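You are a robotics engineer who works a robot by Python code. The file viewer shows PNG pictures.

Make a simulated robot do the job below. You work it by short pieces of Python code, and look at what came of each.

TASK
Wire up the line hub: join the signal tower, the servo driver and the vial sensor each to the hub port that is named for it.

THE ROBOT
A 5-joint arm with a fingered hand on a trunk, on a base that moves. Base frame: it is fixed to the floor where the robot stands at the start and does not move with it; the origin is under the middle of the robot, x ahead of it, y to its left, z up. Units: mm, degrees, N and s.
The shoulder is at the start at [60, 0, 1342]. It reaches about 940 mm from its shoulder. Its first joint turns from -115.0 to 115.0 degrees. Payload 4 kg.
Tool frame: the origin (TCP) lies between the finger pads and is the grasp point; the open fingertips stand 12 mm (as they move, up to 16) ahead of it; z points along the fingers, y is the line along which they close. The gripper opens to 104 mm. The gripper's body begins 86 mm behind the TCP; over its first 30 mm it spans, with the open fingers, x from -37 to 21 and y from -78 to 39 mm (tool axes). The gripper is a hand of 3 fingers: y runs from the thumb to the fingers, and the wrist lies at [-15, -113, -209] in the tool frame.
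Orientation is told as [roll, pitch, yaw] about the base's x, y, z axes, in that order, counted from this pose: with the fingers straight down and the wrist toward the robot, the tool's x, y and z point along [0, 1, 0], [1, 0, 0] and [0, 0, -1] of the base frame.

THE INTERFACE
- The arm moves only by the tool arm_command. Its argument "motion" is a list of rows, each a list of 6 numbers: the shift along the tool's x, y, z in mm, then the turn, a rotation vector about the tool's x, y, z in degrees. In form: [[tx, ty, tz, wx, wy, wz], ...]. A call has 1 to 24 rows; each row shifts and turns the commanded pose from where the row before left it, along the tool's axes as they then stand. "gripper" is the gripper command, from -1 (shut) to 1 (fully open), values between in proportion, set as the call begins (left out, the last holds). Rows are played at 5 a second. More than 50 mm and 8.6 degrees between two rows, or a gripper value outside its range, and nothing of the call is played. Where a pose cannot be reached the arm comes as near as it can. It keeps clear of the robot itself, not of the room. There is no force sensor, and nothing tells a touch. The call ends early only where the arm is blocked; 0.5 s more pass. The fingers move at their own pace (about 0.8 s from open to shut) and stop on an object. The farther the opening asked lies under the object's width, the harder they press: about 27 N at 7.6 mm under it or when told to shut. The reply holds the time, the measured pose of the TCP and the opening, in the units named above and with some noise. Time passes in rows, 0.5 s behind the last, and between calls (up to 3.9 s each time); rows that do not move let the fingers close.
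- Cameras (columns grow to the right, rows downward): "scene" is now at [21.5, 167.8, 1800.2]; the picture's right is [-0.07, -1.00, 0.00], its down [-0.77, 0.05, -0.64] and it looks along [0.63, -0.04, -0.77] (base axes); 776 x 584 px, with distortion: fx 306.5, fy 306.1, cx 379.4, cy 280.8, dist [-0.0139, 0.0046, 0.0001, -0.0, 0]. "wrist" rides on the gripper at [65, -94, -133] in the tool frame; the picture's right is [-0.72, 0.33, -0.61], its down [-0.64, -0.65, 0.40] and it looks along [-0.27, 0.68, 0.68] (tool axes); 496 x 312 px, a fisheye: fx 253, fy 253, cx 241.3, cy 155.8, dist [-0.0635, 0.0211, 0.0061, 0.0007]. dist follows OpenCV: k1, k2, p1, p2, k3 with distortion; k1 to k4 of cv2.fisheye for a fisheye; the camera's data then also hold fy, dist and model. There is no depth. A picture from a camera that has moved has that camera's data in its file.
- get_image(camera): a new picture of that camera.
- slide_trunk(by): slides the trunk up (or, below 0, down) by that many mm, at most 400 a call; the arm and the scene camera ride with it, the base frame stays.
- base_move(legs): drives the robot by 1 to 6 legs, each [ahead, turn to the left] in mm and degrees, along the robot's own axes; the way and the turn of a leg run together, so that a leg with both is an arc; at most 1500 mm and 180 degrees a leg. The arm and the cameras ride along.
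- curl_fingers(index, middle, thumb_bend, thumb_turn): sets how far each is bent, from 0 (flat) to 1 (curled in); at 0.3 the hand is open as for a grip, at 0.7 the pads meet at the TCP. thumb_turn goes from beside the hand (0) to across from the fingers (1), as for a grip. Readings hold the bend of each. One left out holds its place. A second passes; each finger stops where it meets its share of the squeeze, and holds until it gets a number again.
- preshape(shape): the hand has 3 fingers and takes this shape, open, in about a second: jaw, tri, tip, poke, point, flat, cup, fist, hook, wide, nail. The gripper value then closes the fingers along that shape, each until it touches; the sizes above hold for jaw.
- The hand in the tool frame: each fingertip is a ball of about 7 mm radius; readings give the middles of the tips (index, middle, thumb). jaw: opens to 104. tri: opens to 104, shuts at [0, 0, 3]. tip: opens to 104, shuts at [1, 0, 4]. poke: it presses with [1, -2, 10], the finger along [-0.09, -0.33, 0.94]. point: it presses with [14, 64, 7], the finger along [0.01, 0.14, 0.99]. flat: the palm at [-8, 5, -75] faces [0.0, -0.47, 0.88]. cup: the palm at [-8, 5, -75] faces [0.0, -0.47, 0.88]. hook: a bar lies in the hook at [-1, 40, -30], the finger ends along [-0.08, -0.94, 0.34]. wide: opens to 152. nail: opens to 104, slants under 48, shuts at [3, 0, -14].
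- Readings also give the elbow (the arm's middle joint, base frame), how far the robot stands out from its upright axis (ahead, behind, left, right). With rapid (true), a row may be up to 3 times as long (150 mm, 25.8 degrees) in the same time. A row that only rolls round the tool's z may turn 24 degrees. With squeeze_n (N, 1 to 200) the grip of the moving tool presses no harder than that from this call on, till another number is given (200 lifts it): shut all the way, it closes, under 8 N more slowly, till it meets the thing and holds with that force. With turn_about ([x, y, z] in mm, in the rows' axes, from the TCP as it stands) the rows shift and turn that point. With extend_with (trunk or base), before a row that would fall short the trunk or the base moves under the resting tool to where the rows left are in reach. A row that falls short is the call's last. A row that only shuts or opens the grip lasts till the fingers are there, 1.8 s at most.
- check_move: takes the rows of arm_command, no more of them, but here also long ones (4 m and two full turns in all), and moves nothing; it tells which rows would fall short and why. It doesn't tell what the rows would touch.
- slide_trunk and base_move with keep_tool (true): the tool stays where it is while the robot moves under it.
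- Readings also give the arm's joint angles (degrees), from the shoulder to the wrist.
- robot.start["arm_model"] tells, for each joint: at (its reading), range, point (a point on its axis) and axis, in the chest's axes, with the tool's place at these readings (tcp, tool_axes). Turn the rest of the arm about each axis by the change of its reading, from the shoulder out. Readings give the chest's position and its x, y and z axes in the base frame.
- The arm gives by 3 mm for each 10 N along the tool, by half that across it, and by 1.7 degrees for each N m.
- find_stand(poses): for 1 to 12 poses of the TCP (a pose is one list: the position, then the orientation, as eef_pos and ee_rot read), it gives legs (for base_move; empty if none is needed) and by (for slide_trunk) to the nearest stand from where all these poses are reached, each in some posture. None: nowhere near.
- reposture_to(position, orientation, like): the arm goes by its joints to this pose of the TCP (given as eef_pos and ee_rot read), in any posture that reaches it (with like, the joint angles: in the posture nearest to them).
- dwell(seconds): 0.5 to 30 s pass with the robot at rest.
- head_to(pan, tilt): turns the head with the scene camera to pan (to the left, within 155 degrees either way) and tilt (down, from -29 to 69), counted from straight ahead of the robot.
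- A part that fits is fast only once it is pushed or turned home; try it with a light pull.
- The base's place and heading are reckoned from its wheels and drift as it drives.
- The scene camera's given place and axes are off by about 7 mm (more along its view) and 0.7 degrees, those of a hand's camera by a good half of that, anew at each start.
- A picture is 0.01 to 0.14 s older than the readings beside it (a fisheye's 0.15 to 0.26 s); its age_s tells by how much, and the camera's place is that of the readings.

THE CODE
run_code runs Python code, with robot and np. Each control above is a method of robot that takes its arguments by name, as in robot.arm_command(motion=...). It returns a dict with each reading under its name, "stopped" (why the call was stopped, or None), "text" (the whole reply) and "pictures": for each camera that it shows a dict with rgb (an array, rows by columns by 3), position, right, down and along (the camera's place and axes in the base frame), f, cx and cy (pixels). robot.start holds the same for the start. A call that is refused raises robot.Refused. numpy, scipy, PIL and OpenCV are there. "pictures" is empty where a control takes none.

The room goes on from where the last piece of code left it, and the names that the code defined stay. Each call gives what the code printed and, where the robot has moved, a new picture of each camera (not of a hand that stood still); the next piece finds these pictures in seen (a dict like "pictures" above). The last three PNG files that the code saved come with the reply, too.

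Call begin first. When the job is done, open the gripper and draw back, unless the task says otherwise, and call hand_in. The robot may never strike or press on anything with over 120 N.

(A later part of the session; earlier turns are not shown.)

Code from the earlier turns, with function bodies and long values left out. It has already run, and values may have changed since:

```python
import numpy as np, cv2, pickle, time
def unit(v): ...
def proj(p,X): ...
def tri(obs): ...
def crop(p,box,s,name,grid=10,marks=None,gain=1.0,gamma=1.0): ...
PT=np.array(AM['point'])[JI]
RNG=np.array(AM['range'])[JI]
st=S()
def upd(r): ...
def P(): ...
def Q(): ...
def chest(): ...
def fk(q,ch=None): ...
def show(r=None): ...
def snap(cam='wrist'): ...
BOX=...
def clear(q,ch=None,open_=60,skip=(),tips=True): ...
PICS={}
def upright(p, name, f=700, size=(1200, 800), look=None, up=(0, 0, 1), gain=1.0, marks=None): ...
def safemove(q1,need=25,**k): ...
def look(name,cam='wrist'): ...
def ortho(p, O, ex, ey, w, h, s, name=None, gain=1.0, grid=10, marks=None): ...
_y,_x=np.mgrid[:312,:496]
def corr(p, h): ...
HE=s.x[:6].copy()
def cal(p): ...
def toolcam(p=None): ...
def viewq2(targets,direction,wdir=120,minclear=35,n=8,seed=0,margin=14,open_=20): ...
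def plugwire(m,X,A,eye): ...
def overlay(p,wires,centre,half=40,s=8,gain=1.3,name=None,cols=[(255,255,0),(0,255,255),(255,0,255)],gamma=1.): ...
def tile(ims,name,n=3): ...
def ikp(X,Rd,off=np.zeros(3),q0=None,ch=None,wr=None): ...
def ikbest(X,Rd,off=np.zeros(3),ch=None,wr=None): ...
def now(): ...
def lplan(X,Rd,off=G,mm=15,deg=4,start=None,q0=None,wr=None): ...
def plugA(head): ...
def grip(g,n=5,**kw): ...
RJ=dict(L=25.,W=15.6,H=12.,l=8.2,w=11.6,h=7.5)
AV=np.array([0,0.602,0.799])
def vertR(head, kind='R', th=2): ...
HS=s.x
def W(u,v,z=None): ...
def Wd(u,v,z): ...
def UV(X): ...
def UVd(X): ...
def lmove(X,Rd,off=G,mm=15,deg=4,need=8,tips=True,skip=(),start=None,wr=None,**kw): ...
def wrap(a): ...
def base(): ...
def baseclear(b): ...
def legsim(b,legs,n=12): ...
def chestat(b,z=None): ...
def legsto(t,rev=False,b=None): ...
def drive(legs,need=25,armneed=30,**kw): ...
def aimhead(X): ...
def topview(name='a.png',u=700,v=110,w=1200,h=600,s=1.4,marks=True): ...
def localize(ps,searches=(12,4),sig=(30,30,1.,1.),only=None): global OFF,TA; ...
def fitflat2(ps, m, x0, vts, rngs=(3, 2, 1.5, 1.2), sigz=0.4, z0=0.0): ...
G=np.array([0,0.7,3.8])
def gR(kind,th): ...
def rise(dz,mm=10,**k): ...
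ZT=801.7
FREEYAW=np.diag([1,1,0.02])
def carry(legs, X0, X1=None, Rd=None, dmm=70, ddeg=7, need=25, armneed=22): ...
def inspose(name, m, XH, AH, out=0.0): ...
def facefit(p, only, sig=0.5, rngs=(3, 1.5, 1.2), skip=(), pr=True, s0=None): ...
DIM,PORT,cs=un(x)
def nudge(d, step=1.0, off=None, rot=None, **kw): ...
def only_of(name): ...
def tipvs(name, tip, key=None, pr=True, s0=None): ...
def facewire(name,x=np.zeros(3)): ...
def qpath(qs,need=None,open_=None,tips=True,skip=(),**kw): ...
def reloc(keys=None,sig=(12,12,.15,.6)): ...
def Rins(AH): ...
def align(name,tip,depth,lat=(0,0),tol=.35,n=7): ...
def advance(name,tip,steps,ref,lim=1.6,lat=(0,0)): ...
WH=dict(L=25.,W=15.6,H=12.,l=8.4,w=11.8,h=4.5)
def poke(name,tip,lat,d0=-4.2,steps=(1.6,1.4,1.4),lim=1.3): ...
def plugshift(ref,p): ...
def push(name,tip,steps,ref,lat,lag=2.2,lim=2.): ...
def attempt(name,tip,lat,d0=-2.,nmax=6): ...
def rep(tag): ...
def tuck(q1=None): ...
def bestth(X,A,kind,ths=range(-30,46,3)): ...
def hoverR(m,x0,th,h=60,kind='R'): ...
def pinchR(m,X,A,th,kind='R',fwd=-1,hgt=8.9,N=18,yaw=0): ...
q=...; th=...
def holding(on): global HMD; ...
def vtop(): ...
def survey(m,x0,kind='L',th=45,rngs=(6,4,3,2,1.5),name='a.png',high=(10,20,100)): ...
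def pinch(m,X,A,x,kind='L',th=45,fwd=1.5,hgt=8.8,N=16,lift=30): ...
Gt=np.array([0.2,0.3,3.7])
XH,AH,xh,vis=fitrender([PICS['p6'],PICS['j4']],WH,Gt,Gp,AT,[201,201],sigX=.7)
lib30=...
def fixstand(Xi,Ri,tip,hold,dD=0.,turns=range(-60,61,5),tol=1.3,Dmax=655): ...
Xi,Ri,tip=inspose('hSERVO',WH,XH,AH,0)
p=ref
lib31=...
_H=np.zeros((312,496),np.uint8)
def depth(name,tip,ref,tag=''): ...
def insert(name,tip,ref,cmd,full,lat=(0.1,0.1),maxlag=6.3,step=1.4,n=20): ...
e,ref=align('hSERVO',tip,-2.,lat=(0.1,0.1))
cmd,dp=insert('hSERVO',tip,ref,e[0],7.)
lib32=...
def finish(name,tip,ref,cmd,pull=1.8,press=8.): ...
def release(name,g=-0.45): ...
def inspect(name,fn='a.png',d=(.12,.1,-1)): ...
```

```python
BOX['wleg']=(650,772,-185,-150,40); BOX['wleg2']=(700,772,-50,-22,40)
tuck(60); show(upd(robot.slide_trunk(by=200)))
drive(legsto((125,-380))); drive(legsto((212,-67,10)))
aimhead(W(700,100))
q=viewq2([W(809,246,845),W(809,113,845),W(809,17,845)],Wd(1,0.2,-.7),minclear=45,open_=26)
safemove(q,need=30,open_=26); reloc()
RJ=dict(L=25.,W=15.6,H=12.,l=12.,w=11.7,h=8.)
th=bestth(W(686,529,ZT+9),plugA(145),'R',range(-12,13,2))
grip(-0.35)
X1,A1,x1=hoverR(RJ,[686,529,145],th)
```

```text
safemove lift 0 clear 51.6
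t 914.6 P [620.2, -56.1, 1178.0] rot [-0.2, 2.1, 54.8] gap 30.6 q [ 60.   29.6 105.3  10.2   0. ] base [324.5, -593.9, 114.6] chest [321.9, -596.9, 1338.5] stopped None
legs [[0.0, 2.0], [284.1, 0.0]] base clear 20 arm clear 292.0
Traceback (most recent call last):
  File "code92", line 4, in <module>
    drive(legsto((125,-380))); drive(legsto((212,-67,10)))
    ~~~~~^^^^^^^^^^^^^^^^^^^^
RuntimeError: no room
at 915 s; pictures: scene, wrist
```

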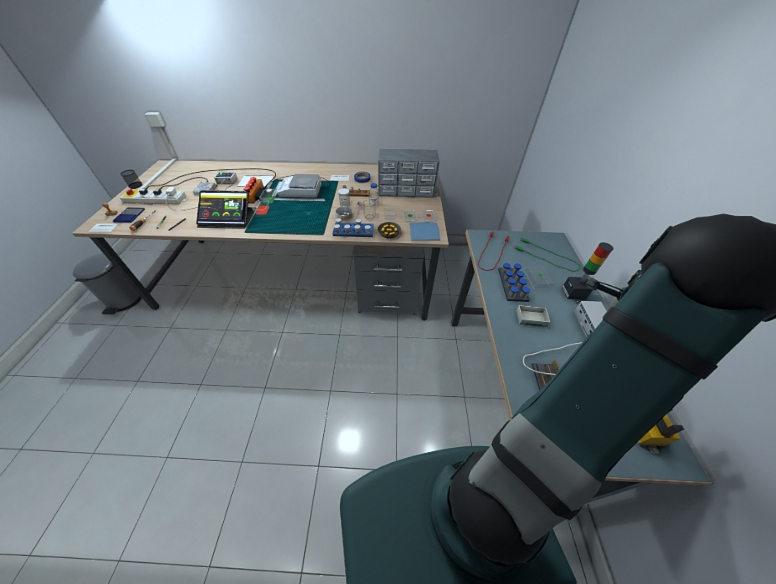

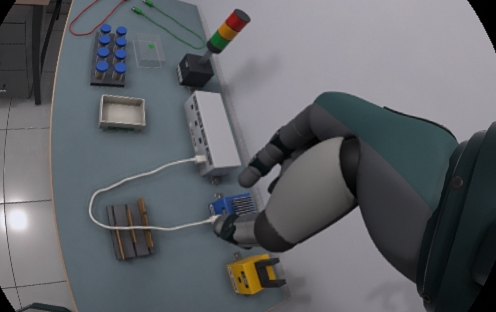

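```python
RJ=dict(L=25.,W=15.6,H=12.,l=12.,w=11.7,h=8.)
print(base())
drive(legsto((80,-430)))
drive(legsto((60,-95)))
drive(legsto((205,-67,10)))
aimhead(W(700,100)); show()
p=topview('a.png',u=700,v=110,w=1200,h=600,s=1.2)
```

```text
[ 200.09 -654.03  103.37]
legs [[0.0, 14.8], [254.2, 0.0]] base clear 41 arm clear 304.5
base [  75.3  -435.25  118.37] wanted [  80.   -430.    118.19] None
legs [[0.0, -25.8], [340.6, 0.0]] base clear 94 arm clear 242.1
base [ 57.55 -89.17  92.47] wanted [ 60.   -95.    92.58] None
legs [[0.0, -83.9], [149.1, 0.0], [0.0, 1.5]] base clear 109 arm clear 176.9
base [209.41 -67.83   9.57] wanted [205. -67.  10.] None
t 927.7 P [738.0, -356.1, 1179.6] rot [0.0, 2.3, -39.0] gap 30.6 q [ 60.   29.5 105.3  10.4  -0.1] base [219.3, -17.1, 20.7] chest [220.5, -18.2, 1338.9] stopped None
at 928 s; pictures: scene, wrist, a.png
```

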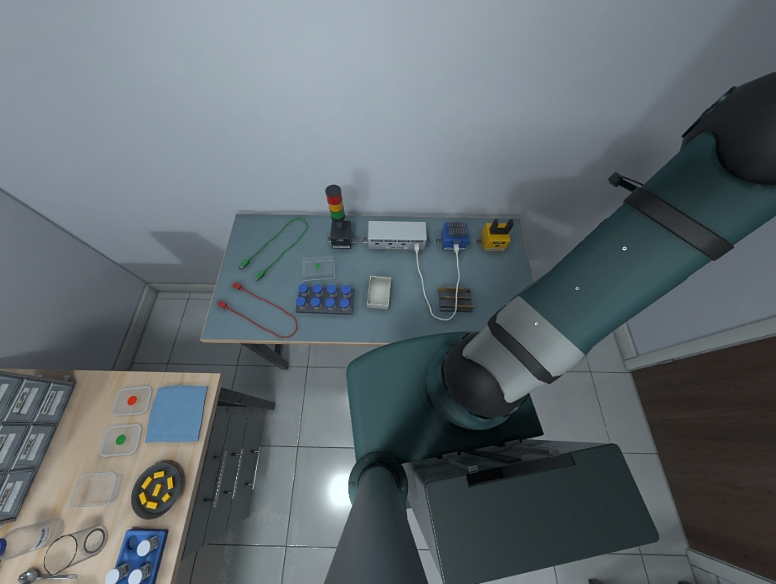

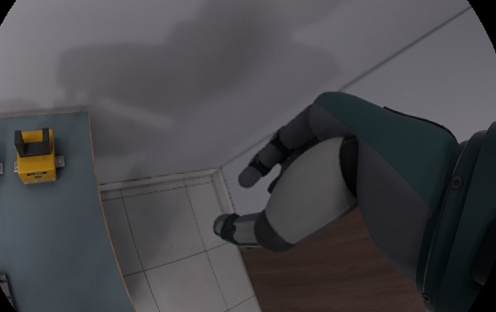

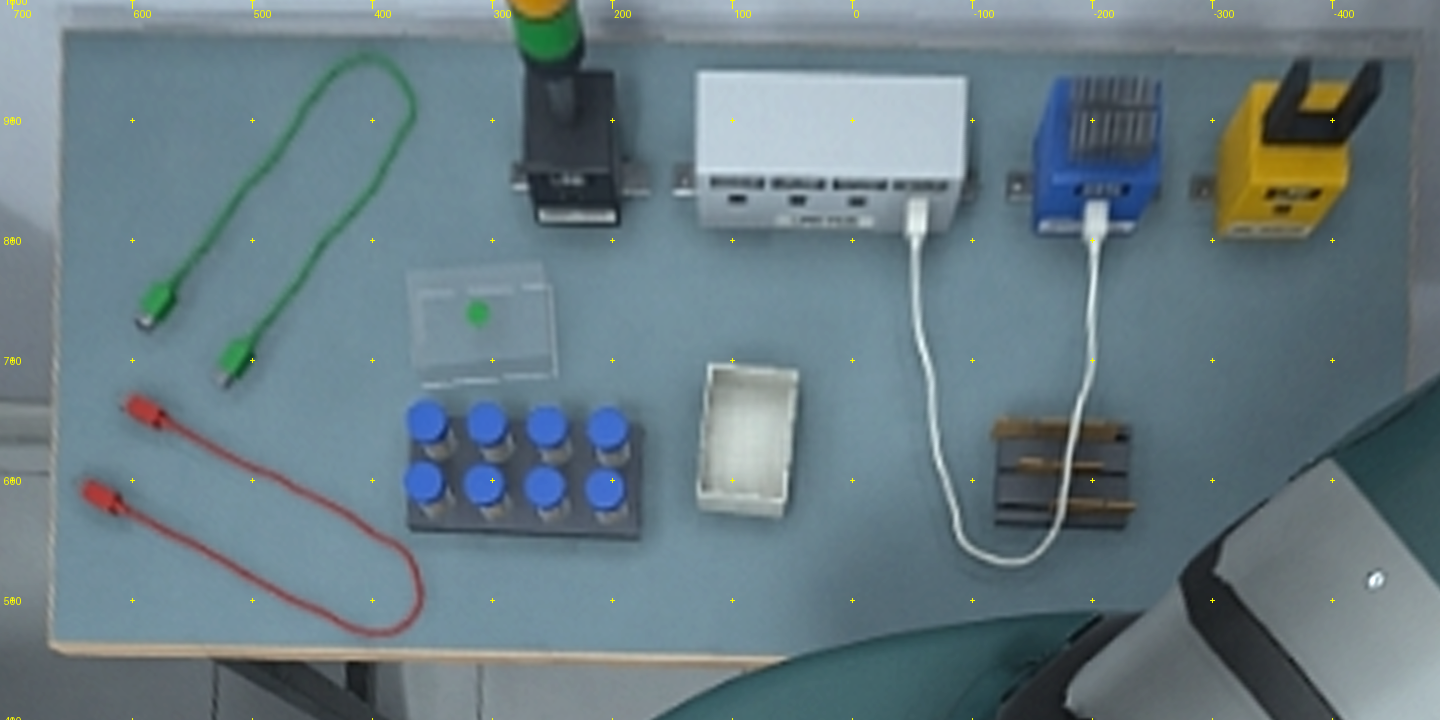

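```python
holding(False)
q=viewq2([W(809,246,840),W(809,113,840),W(809,17,840)],Wd(.8,0.1,-.6),minclear=50,open_=26)
safemove(q,need=30,open_=26)
p=cal(look('loc'))
localize([p],searches=(25,12,4),sig=(25,25,.15,1.))
reloc(['loc'])
print(base())
upright(cal(PICS['loc']),'a.png',f=700,size=(1100,600),look=W(809,120,840),gain=1.4,marks=[W(v[0],v[1],840) for v in PORT.values()])
```

```text
view q [ -8.15  63.81 102.94 -33.34 -51.74] cam [ 676.02   93.18 1007.83] dist 217 px [[174.0, 34.0], [131.0, 163.0], [113.0, 271.0]] (np.float64(49.4), 'hub', 0)
safemove lift 0 clear 49.4
localize du,dv,dz,dyaw [  1.52 -17.09  -0.07  -1.33] feat [['tower.port', 'tower.name', 'hSENSOR.port', 'hSENSOR.lab', 'hUPLINK.port', 'hUPLINK.lab', 'hTOWER.port']] res px 0.11 TA 9.9 OFF [ 0.13 10.22  0.02]
localize du,dv,dz,dyaw [ 0.05 -0.   -0.06 -0.01] feat [['tower.port', 'tower.name', 'hSENSOR.port', 'hSENSOR.lab', 'hUPLINK.port', 'hUPLINK.lab', 'hTOWER.port']] res px 0.11 TA 9.89 OFF [ 0.13 10.39 -0.04]
localize2 du,dv,dz,dyaw [ 0.33  0.14 -0.06  0.02] sd [0.46 0.41 0.16 0.1 ] n [286] med [0.1] TA 9.91 OFF [ 0.51 10.34 -0.1 ]
[210.81 -64.67  10.79]
at 934 s; pictures: scene, wrist, a.png
```

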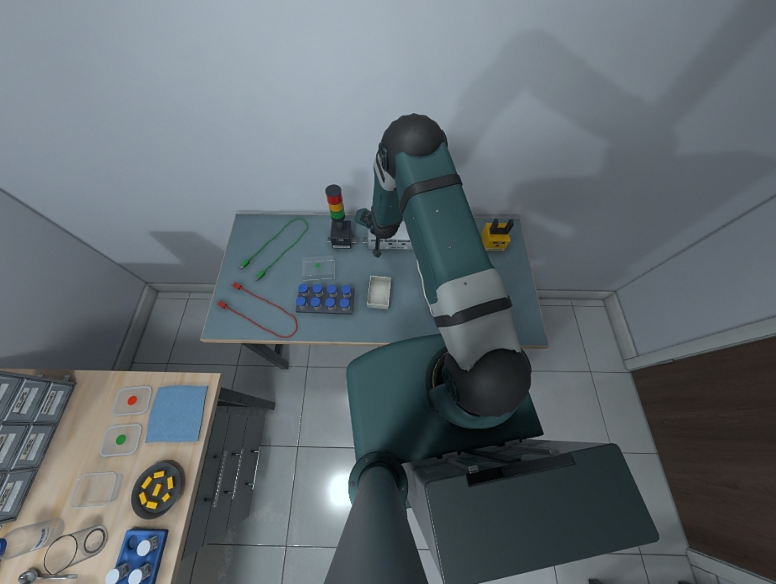

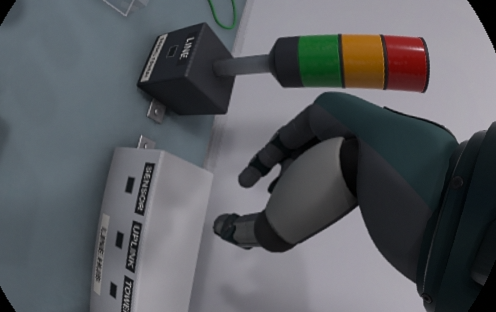

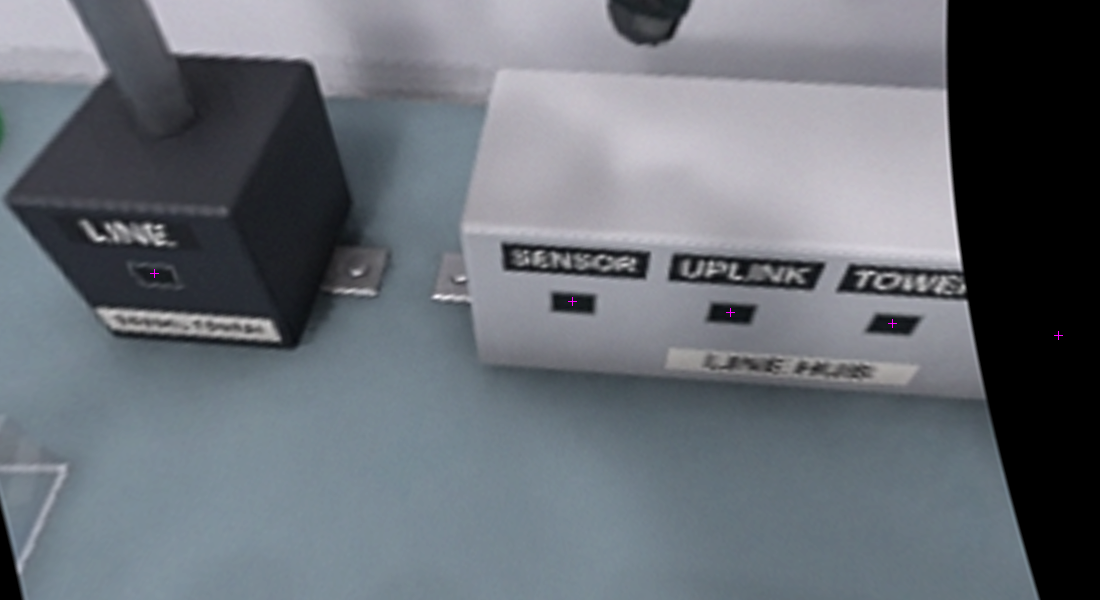

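```python
q=viewq2([W(644,598,ZT+6),W(572,631,ZT+6)],Wd(-.2,-0.2,-1),minclear=25,open_=26)
safemove(q,need=25,open_=26)
p=cal(look('red1'))
ortho(p,W(650,590,ZT+8),Wd(0,-1,0),Wd(1,0,0),200,240,4,'a.png',gain=1.5,grid=10)
```

```text
view q [-44.63 109.83   8.51  32.07  57.16] cam [ 616.26  574.43 1014.23] dist 211 px [[206.0, 218.0], [125.0, 260.0]] (np.float64(24.9), 'table', 0)
safemove lift 26 clear 24.9
at 943 s; pictures: scene, wrist, a.png
```

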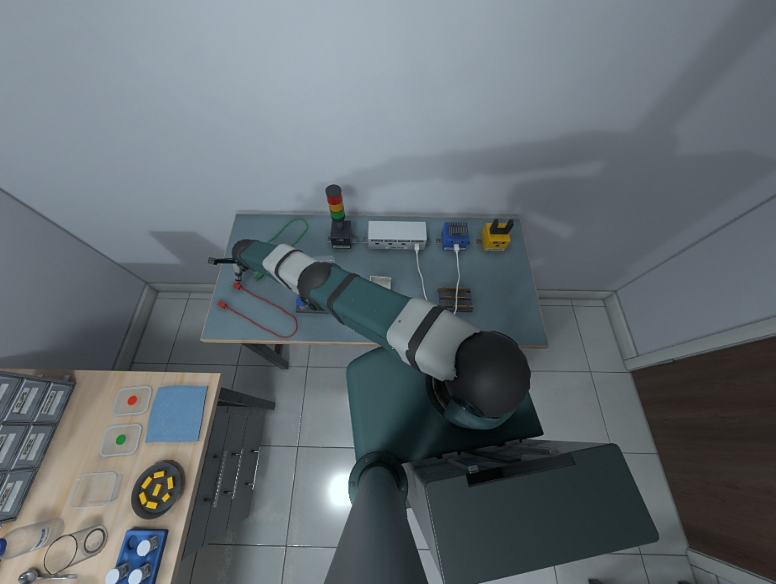

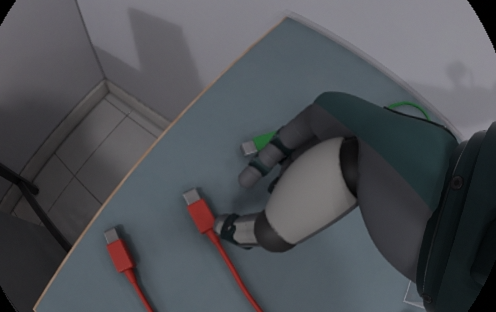

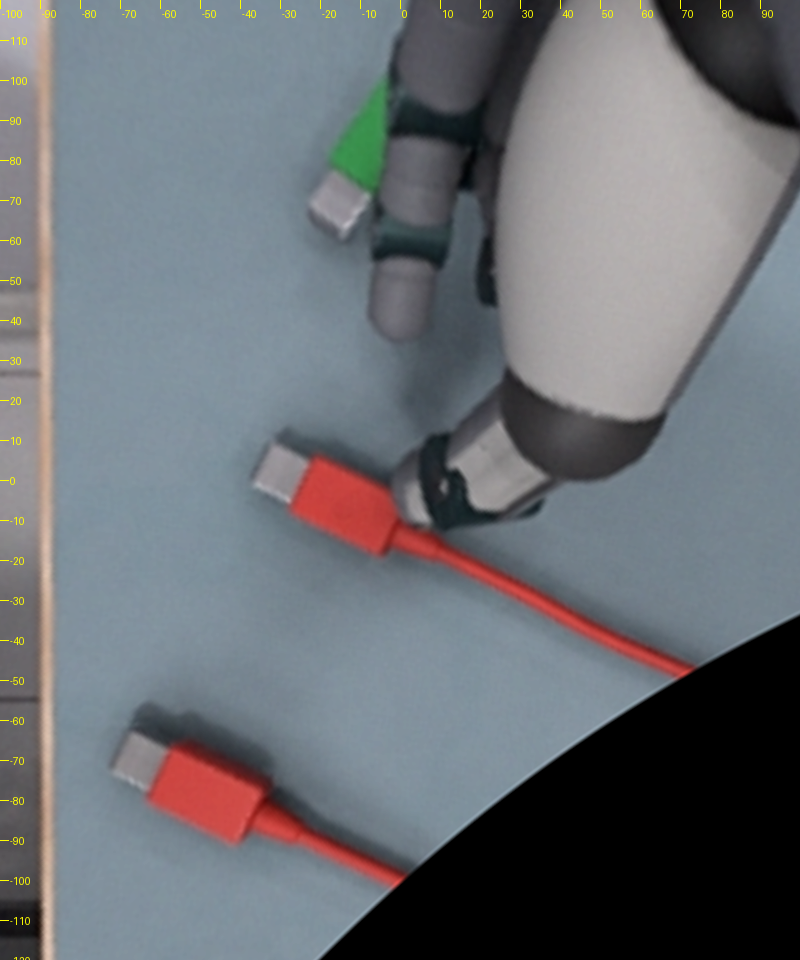

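```python
p=cal(PICS['red1'])
ims=[]
for x0 in [(644,604,65),(572,637,65)]:
    X,A,x=fitflat2([p],RJ,x0,[None],rngs=(7,5,3,2,1.5),sigz=.1); ims.append(overlay(p,[plugwire(RJ,X,A,p['position'])],X,half=32,s=7,gain=1.5))
tile(ims,'b.png')
th=bestth(W(686,532,ZT+9),plugA(145),'R',range(-12,13,2))
grip(-0.35)
X,A,x=hoverR(RJ,[686,533,145],th)
show()
```

```text
fit u,v,head,dz [643.33 602.85  63.8   -0.  ] n [59] med 0.14
fit u,v,head,dz [571.92 638.07  63.9   -0.01] n [77] med 0.34
best slant -2 err 0.7 [-42.8   97.6   40.03   3.53  -2.31]
gap 34.1 tips [[0.2, 23.8, 4.1], [-8.5, -3.9, -46.8], [-0.3, -25.5, 3.0]] None
safemove lift 0 clear 26.3
fit u,v,head,dz [687.18 527.98 144.91  -0.  ] n [104] med 0.23
t 947.7 P [586.7, 651.8, 870.5] rot [-1.5, -1.9, 65.2] gap 34.2 q [-42.7  86.6  53.    1.6  -2.2] base [219.3, -17.1, 20.7] chest [220.4, -17.8, 1338.9] stopped None
at 948 s; pictures: scene, wrist, b.png, a.png
```

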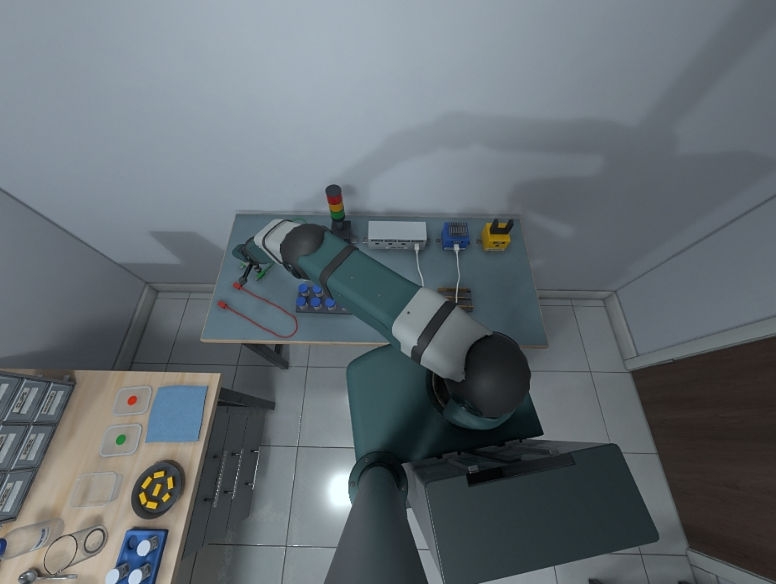

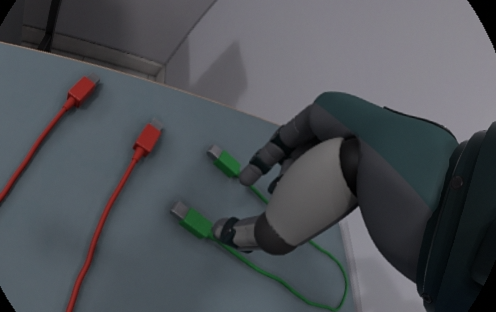

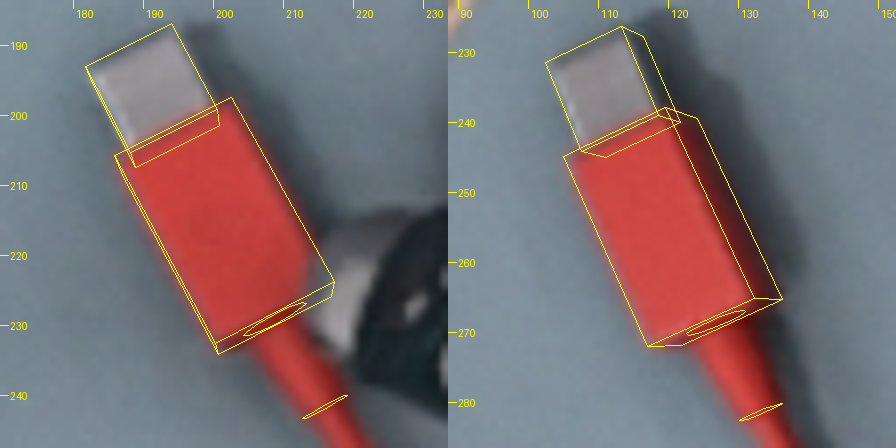

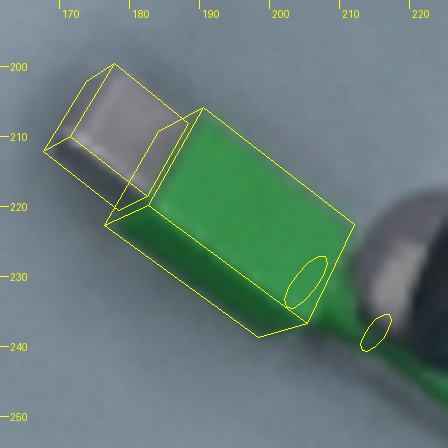

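```python
p=cal(PICS['s0']); Xg2,Ag2=X,A
ims=[]
for x0 in [(643.3,602.8,63.8),(571.9,638,63.9),(736,592,146)]:
    Xr,Ar,xr=fitflat2([p,cal(PICS['red1'])] if x0[0]<700 else [p],RJ,x0,[None,None],rngs=(4,3,2,1.5),sigz=.1); ims.append(overlay(p,[plugwire(RJ,Xr,Ar,p['position'])],Xr,half=26,s=8,gain=1.7)); ims.append(overlay(p,[],Xr,half=26,s=8,gain=1.7))
tile(ims[0::2]+ims[1::2],'b.png')
```

```text
fit u,v,head,dz [642.6  601.03  64.03  -0.01] n [91, 46] med 0.1
fit u,v,head,dz [571.53 638.75  64.62  -2.88] n [90, 79] med 0.26
fit u,v,head,dz [733.59 592.2  146.28  -0.  ] n [59] med 0.19
at 948 s; pictures: b.png
```

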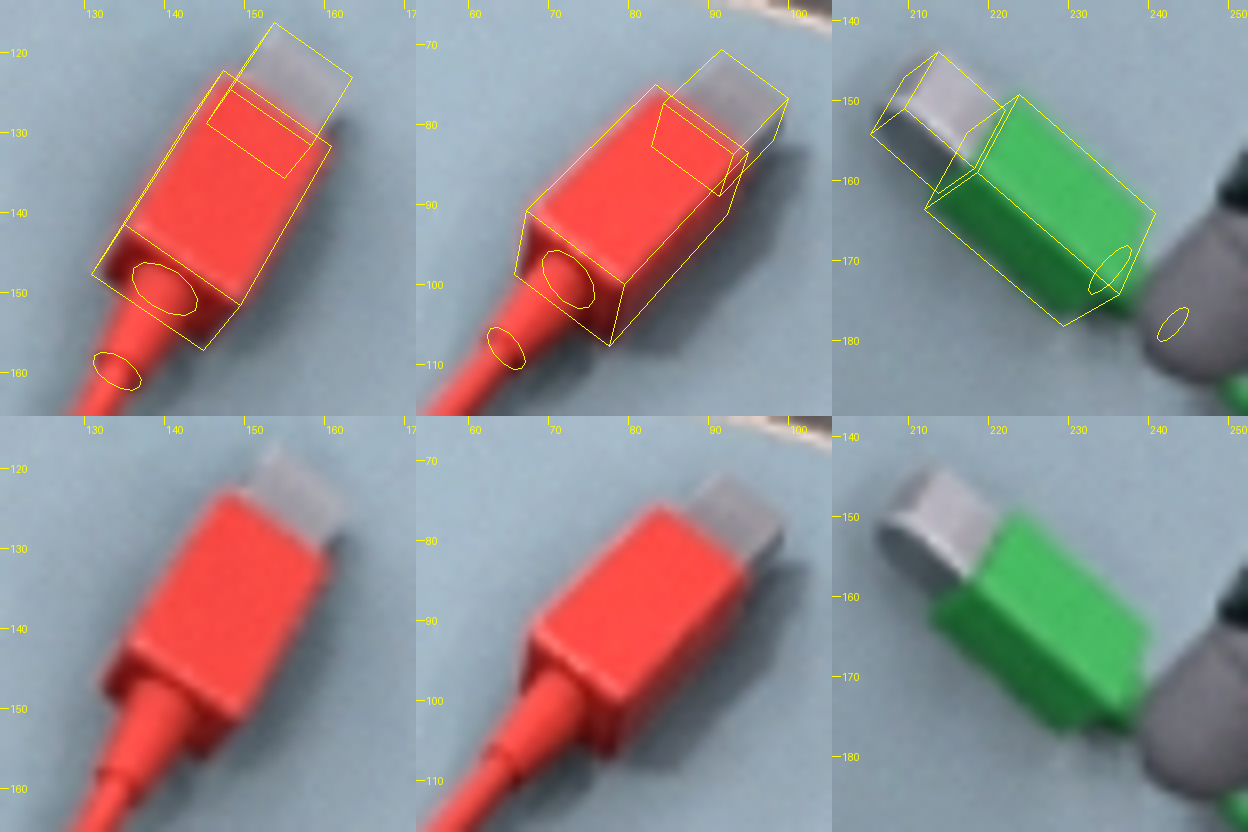

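```python
import inspect as _insp
print(RNG, PT, AV)
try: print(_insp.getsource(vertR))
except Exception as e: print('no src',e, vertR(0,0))
th=bestth(Xg2+[0,0,3],Ag2,'R',range(-6,5,1))
pinchR(RJ,Xg2,Ag2,th)
overlay(toolcam(PICS['p6']),[],G,half=40,s=7,gain=1.5,name='a.png'); show()
```

```text
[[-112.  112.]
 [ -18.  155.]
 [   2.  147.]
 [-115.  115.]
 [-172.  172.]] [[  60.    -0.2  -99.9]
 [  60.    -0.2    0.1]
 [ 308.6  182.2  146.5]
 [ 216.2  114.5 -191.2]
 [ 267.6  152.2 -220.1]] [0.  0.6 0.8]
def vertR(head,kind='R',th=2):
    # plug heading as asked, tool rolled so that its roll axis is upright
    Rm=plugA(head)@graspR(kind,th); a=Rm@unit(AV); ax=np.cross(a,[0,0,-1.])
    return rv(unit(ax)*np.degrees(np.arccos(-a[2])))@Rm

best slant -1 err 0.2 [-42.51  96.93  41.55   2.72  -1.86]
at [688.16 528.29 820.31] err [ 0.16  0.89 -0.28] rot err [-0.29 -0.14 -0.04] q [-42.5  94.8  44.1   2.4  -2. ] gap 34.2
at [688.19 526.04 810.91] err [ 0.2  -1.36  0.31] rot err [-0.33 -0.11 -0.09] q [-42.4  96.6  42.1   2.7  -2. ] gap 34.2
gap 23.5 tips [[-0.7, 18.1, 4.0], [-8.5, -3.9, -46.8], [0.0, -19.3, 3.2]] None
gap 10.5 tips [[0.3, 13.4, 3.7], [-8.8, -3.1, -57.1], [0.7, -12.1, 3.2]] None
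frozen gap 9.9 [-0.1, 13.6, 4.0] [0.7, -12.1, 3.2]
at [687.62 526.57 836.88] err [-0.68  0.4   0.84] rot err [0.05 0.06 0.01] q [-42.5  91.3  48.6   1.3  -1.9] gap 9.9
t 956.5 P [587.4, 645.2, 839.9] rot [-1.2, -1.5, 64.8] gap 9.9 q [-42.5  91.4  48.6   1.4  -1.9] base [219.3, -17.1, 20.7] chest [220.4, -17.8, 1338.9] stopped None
at 957 s; pictures: scene, wrist, a.png
```

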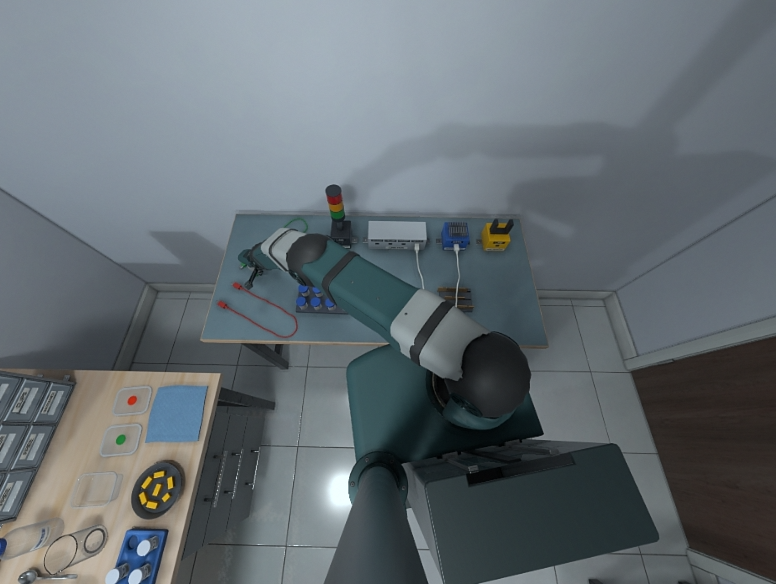

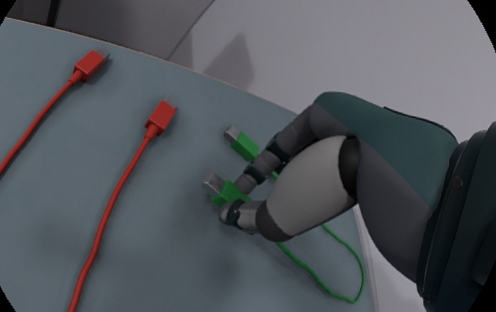

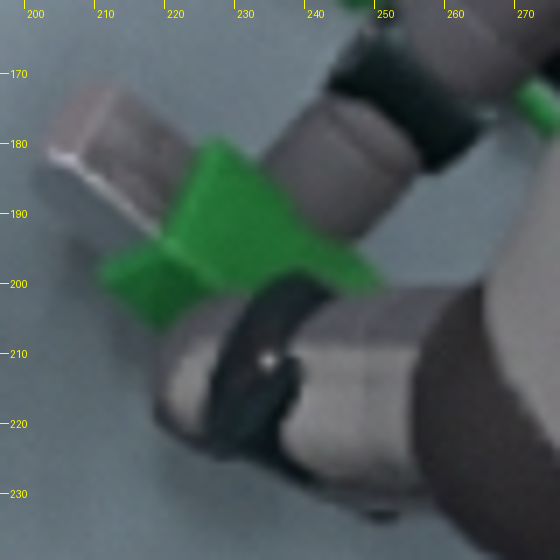

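```python
tc=toolcam(PICS['p6']); A0=gR('R',-1).T; Gp=np.array([-1,0,2.9]); X0=Gt-A0@Gp
overlay(tc,[plugwire(RJ,X0,A0,tc['position'])],G,half=40,s=7,gain=1.5,name='a.png')
print(np.linalg.norm(PT[2]-PT[1]),np.linalg.norm(PT[3]-PT[2]),np.linalg.norm(PT[4]-PT[3]))
Rn=now()[1]
for X,z in [(W(740,510,ZT+200),1339),(W(770,510,ZT+350),1339),(W(770,510,ZT+500),1400),(W(750,510,ZT+620),1400),(W(680,450,ZT+720),1400)]:
    ch=chestat(base(),z); q,dp,de=ikp(X,Rn,G,Q(),ch,wr=FREEYAW); print(UV(X),q,round(dp,1),de,clear(q,ch,open_=14))
for X,f in [(W(600,300,ZT+720),160),(W(600,100,ZT+720),170),(W(710,20,ZT+600),180),(W(520,20,ZT+350),160),(W(520,100,ZT+280),90),(W(600,165,ZT+200),20),(W(755,168,ZT+20),0)]:
    ch=chestat(base(),1400); q,dp,de=ikbest(X,vertR(f,th=0),G,ch); print(UV(X),f,q,round(dp,1),de,clear(q,ch,open_=14))
```

```text
341.32781896587335 356.59828939578495 69.98899913557847
[ 740.   510.  1001.7] [-38.55  68.12  65.84   7.5   -1.92] 0.0 [-0.   -0.   -3.98] (np.float64(183.7), 'vials', 15)
[ 770.   510.  1151.7] [-36.81  55.55  63.33  22.57  -1.93] 0.0 [-0.   -0.   -5.72] (np.float64(156.4), 'wall', 24)
[ 770.   510.  1301.7] [-36.81  49.46  59.61  32.38  -1.93] 0.0 [-0.   -0.   -5.72] (np.float64(156.4), 'wall', 24)
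[ 750.   510.  1421.7] [-37.96  43.34  51.    47.11  -1.92] 0.0 [-0.   -0.   -4.57] (np.float64(176.5), 'wall', 24)
[ 680.   450.  1521.7] [-39.13  23.76  66.46  51.24  -1.92] 0.0 [-0.   -0.   -3.41] (np.float64(246.6), 'wall', 24)
[ 600.   300.  1521.7] 160 [-36.59  23.29  62.49  94.24 -22.62] 0.0 [0. 0. 0.] (np.float64(286.2), 'wall', 47)
[ 600.   100.  1521.7] 170 [-17.51  -0.04  92.68  87.37 -51.69] 0.0 [0. 0. 0.] (np.float64(291.7), 'wall', 47)
[ 710.    20.  1401.7] 180 [ -2.89  13.53  95.59  70.9  -76.31] 0.0 [0. 0. 0.] (np.float64(187.9), 'wall', 47)
[ 520.    20.  1151.7] 160 [ -9.81  17.43 143.2   19.38 -49.39] 0.0 [0. 0. 0.] (np.float64(299.4), 'box', 0)
[ 520.   100.  1081.7] 90 [-15.2   33.16 137.14   9.71  26.  ] 0.0 [0.01 0.01 0.  ] (np.float64(218.7), 'vials', 0)
[ 600.   165.  1001.7] 20 [-17.99  50.48 122.03   7.51  98.78] 0.0 [ 0.01  0.01 -0.  ] (np.float64(124.0), 'vials', 0)
[755.  168.  821.7] 0 [-10.75  87.14  72.42  20.45 111.55] 0.0 [ 0.01  0.01 -0.  ] (np.float64(4.3), 'table', 0)
at 957 s; pictures: a.png
```

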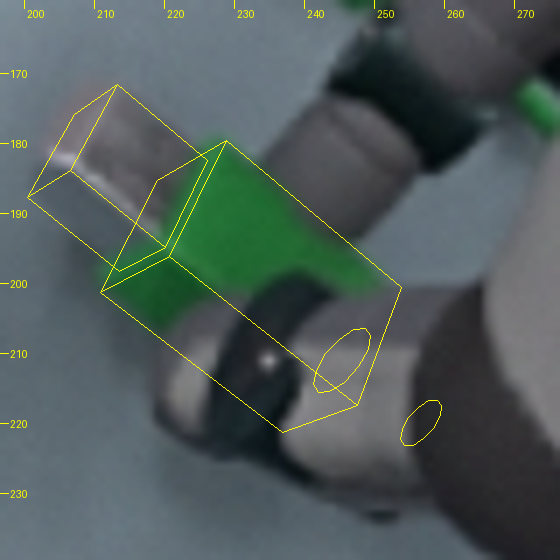

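```python
holding(True)
for X in [W(715,520,ZT+130),W(750,510,ZT+280)]:
    lmove(X,now()[1],off=G,mm=14,wr=FREEYAW,need=10)
upd(robot.slide_trunk(by=60)); show()
lmove(W(760,520,ZT+430),now()[1],off=G,mm=14,wr=FREEYAW,need=10)
aimhead(W(750,450,ZT+250))
```

```text
at [715.57 520.47 932.19] err [0.57 0.47 0.49] rot err [ 0.24 -0.18 -2.1 ] q [-40.4  77.1  60.5   3.5  -1.9] gap 9.9
at [ 749.72  509.48 1082.79] err [-0.28 -0.52  1.09] rot err [ 0.14  0.09 -2.72] q [-37.8  60.2  66.7  14.1  -1.7] gap 9.9
t 962.8 P [650.1, 640.1, 1144.1] rot [-1.0, -1.8, 60.0] gap 9.9 q [-37.9  60.2  66.9  14.   -1.6] base [219.3, -17.1, 20.7] chest [221.0, -19.4, 1397.9] stopped None
at [ 759.15  519.1  1232.5 ] err [-0.85 -0.9   0.8 ] rot err [-0.01 -0.1  -0.11] q [-37.8  54.6  61.5  25.   -1.7] gap 9.9
at 966 s; pictures: scene, wrist
```

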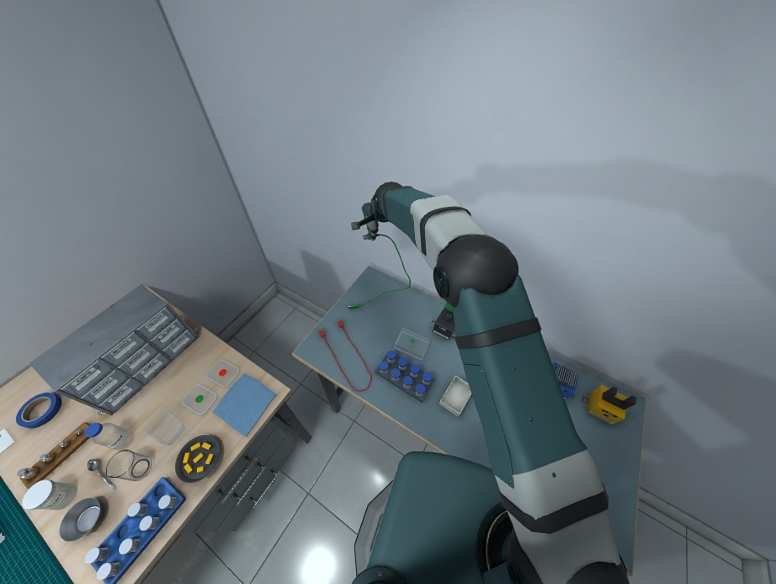

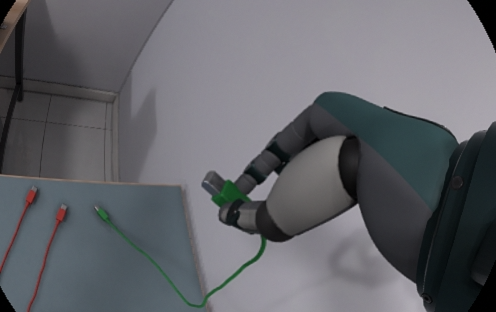

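```python
for X in [W(755,525,ZT+540),W(735,510,ZT+640),W(690,470,ZT+715)]:
    lmove(X,now()[1],off=G,mm=10,wr=FREEYAW,need=10)
upd(robot.dwell(seconds=2))
p=snap('scene'); crop(p,(280,100,480,360),4,'a.png',grid=20,gain=1.3)
```

```text
at [ 756.76  525.61 1343.18] err [1.76 0.61 1.48] rot err [ 0.02 -0.06  0.54] q [-38.2  49.6  52.3  39.2  -1.8] gap 9.9
at [ 734.51  509.13 1440.09] err [-0.49 -0.87 -1.61] rot err [0.03 0.04 0.55] q [-38.8  41.9  50.3  48.9  -1.8] gap 9.9
at [ 689.82  470.84 1518.44] err [-0.18  0.84  1.74] rot err [ 0.12 -0.02  0.57] q [-39.5  29.4  58.3  53.3  -1.6] gap 9.9
at 977 s; pictures: scene, wrist, a.png
```

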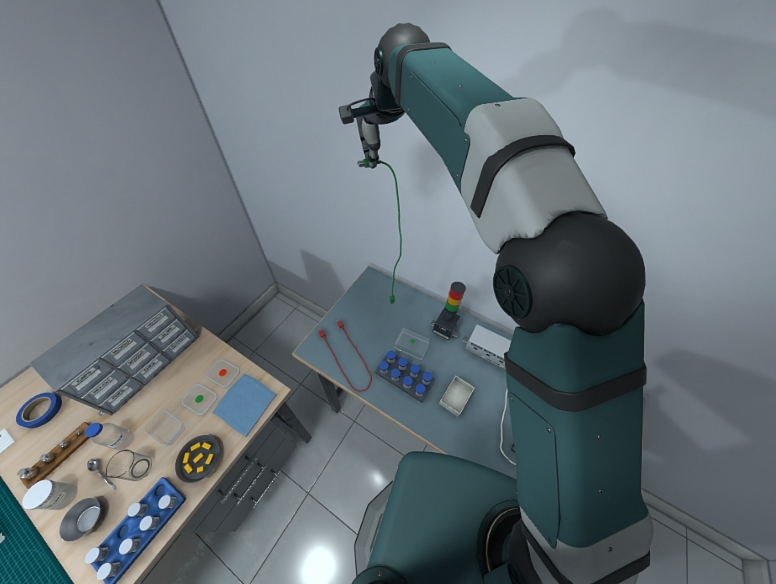

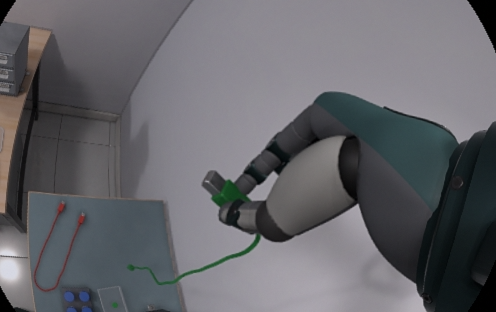

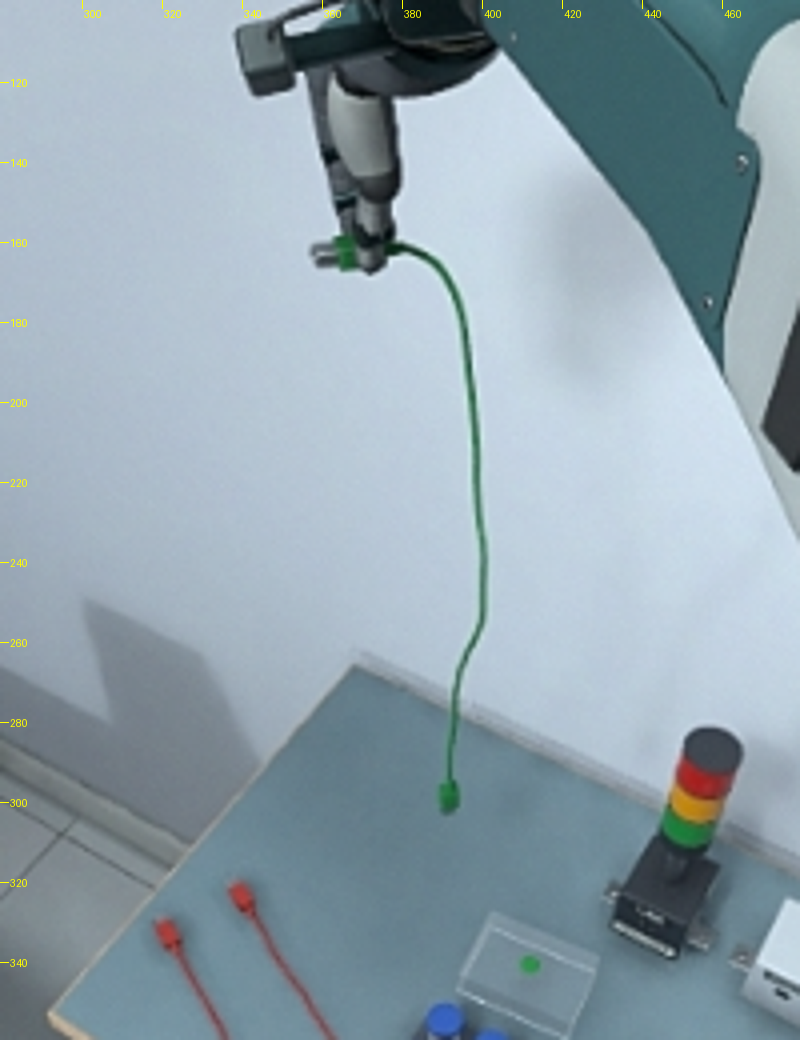

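```python
ps=corr(seen['scene'],HS); pw=corr(seen['wrist'],HE)
Xb,res=tri([(ps,(391.3,298.5)),(pw,(131,267.5))]); print(UV(Xb),Xb[2]-ZT,res,'rel',UVd(Xb-P()))
src_='''
def wpath(pts,mm=12,deg=3,need=15,run=True,**kw):
    # pinch through a list of (point, tool attitude)
    qs=[]; start=None; q0=None
    for X,Rd in pts:
        q,de=lplan(X,Rd,G,mm,deg,start,q0); qs+=q if not qs else q[1:]; q0=q[-1]; start=fk(q0)
        if np.linalg.norm(de)>3: print('rot err',UV(X),de)
    if run:
        qpath(qs,need=need,**kw); print('at',UV(now()[0]+now()[1]@G),'q',Q(),'gap',st.r['finger_gap'])
    return qs
'''
open('lib33.py','w').write(src_); exec(src_)
wpath([(W(620,380,ZT+715),vertR(150,th=0)),(W(610,200,ZT+715),vertR(165,th=0)),(W(640,20,ZT+700),vertR(180,th=0))],mm=12,deg=2.5)
aimhead(W(700,60,ZT+200)); upd(robot.dwell(seconds=3))
```

```text
[758.42 438.32 966.42] 164.6173940749602 [array([ 0.2, -0. ]), array([-0.2, -0.2])] rel [  68.48  -32.26 -554.38]
at [ 639.81   20.46 1502.93] q [ -5.6   1.2  94.1  84.9 -73.4] gap 9.9
at 993 s; pictures: scene, wrist
```

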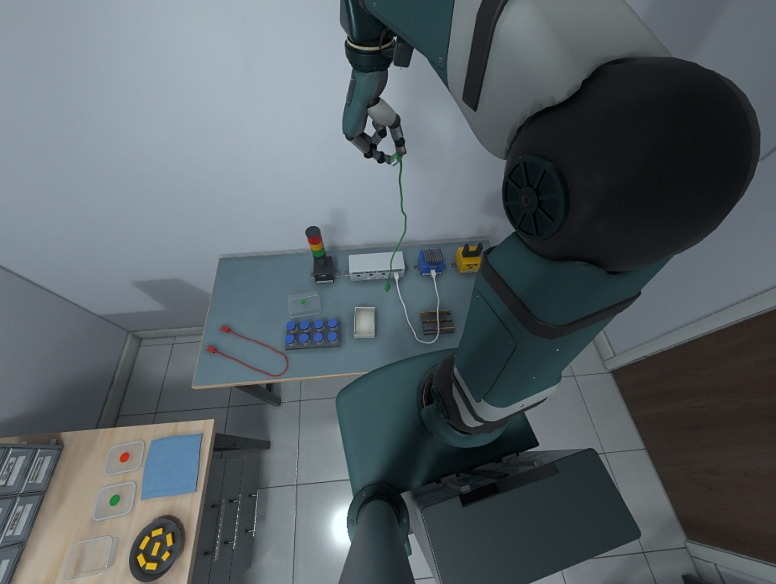

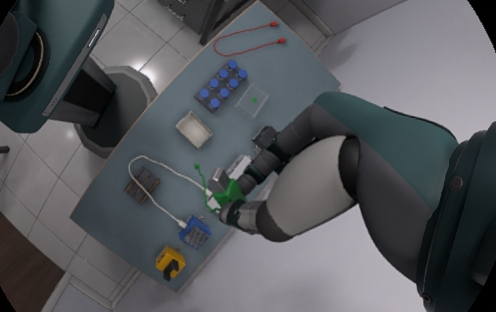

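```python
src_='''
def colblob(p,near,col='g',rad=14):
    # middle of the thickest patch of that colour near a pixel
    I=p['rgb'].astype(np.float32); m=(I[...,1]-np.maximum(I[...,0],I[...,2])) if col=='g' else (I[...,0]-np.maximum(I[...,1],I[...,2]))
    m=cv2.GaussianBlur(np.clip(m,0,25),(0,0),2.); y,x=np.mgrid[:m.shape[0],:m.shape[1]]; m=m*(np.hypot(x-near[0],y-near[1])<rad)
    i,j=np.unravel_index(m.argmax(),m.shape); w=np.clip(m-.7*m.max(),0,None)*(np.hypot(x-j,y-i)<5); return np.array([(w*x).sum(),(w*y).sum()])/w.sum()
def hangpos(guess,col='g',name='a.png'):
    ps=corr(snap('scene'),HS); pw=cal(look('hang')); ob=[(p,colblob(p,proj(p,guess)[0],col)) for p in (ps,pw)]
    X,res=tri(ob); print('low plug',UV(X)[:2],'height',round(X[2]-ZT,1),res,'rel',UVd(X-P()))
    tile([overlay(p,[],X,half=30,s=8,gain=1.4) for p in (ps,pw)],name); return X
'''
open('lib34.py','w').write(src_); exec(src_)
Xb=hangpos(W(705,30,ZT+150))
```

```text
low plug [689.53   4.35] height 142.8 [array([0.1, 0. ]), array([ 0.1, -0.1])] rel [  49.44  -18.03 -561.02]
at 998 s; pictures: scene, wrist, a.png
```

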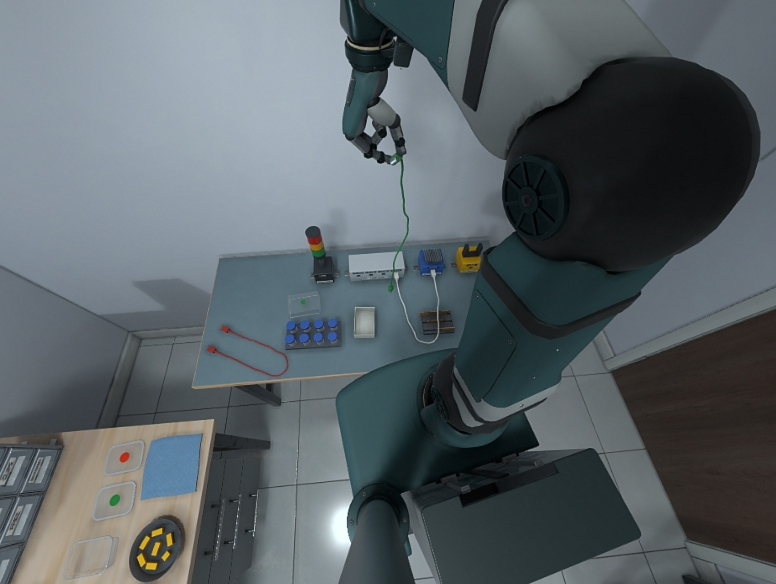

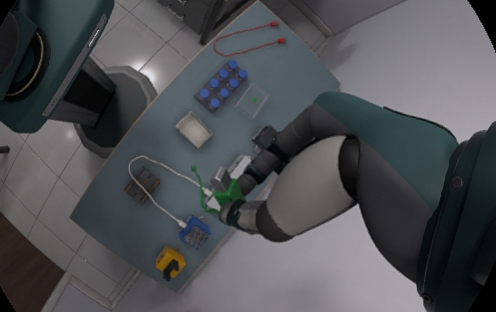

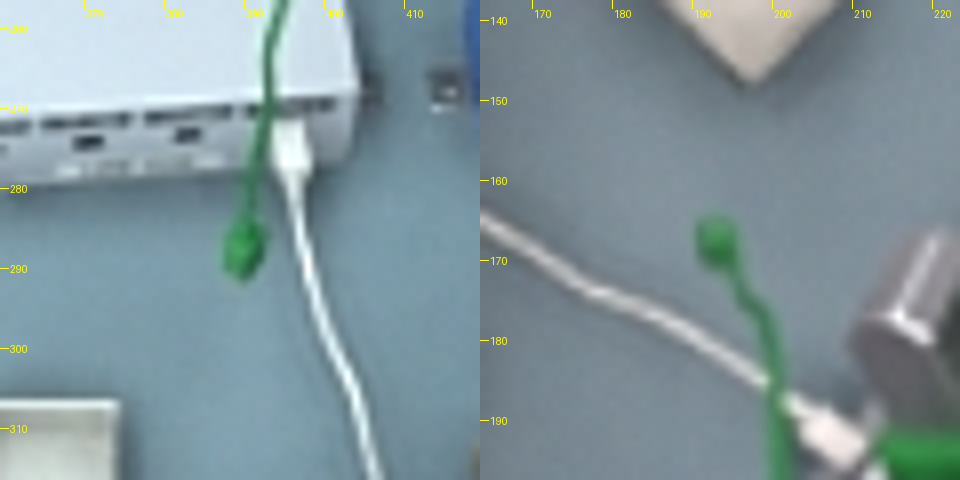

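```python
wpath([(W(690,50,ZT+690),vertR(145,th=0)),(W(715,55,ZT+610),vertR(145,th=0))],mm=6,deg=2.)
upd(robot.dwell(seconds=8))
Xb=hangpos(W(752,20,ZT+50))
upd(robot.dwell(seconds=.7))
Xb=hangpos(Xb,name='b.png')
```

```text
at [ 715.96   53.92 1411.41] q [ -4.6  18.7  86.7  74.7 -40. ] gap 9.9
low plug [731.44  12.39] height 45.4 [array([ 0., -0.]), array([-0. , -0.1])] rel [  13.96  -42.76 -567.27]
low plug [730.5   12.75] height 45.3 [array([ 0., -0.]), array([-0., -0.])] rel [  13.02  -42.4  -567.42]
at 1019 s; pictures: scene, wrist, a.png, b.png
```

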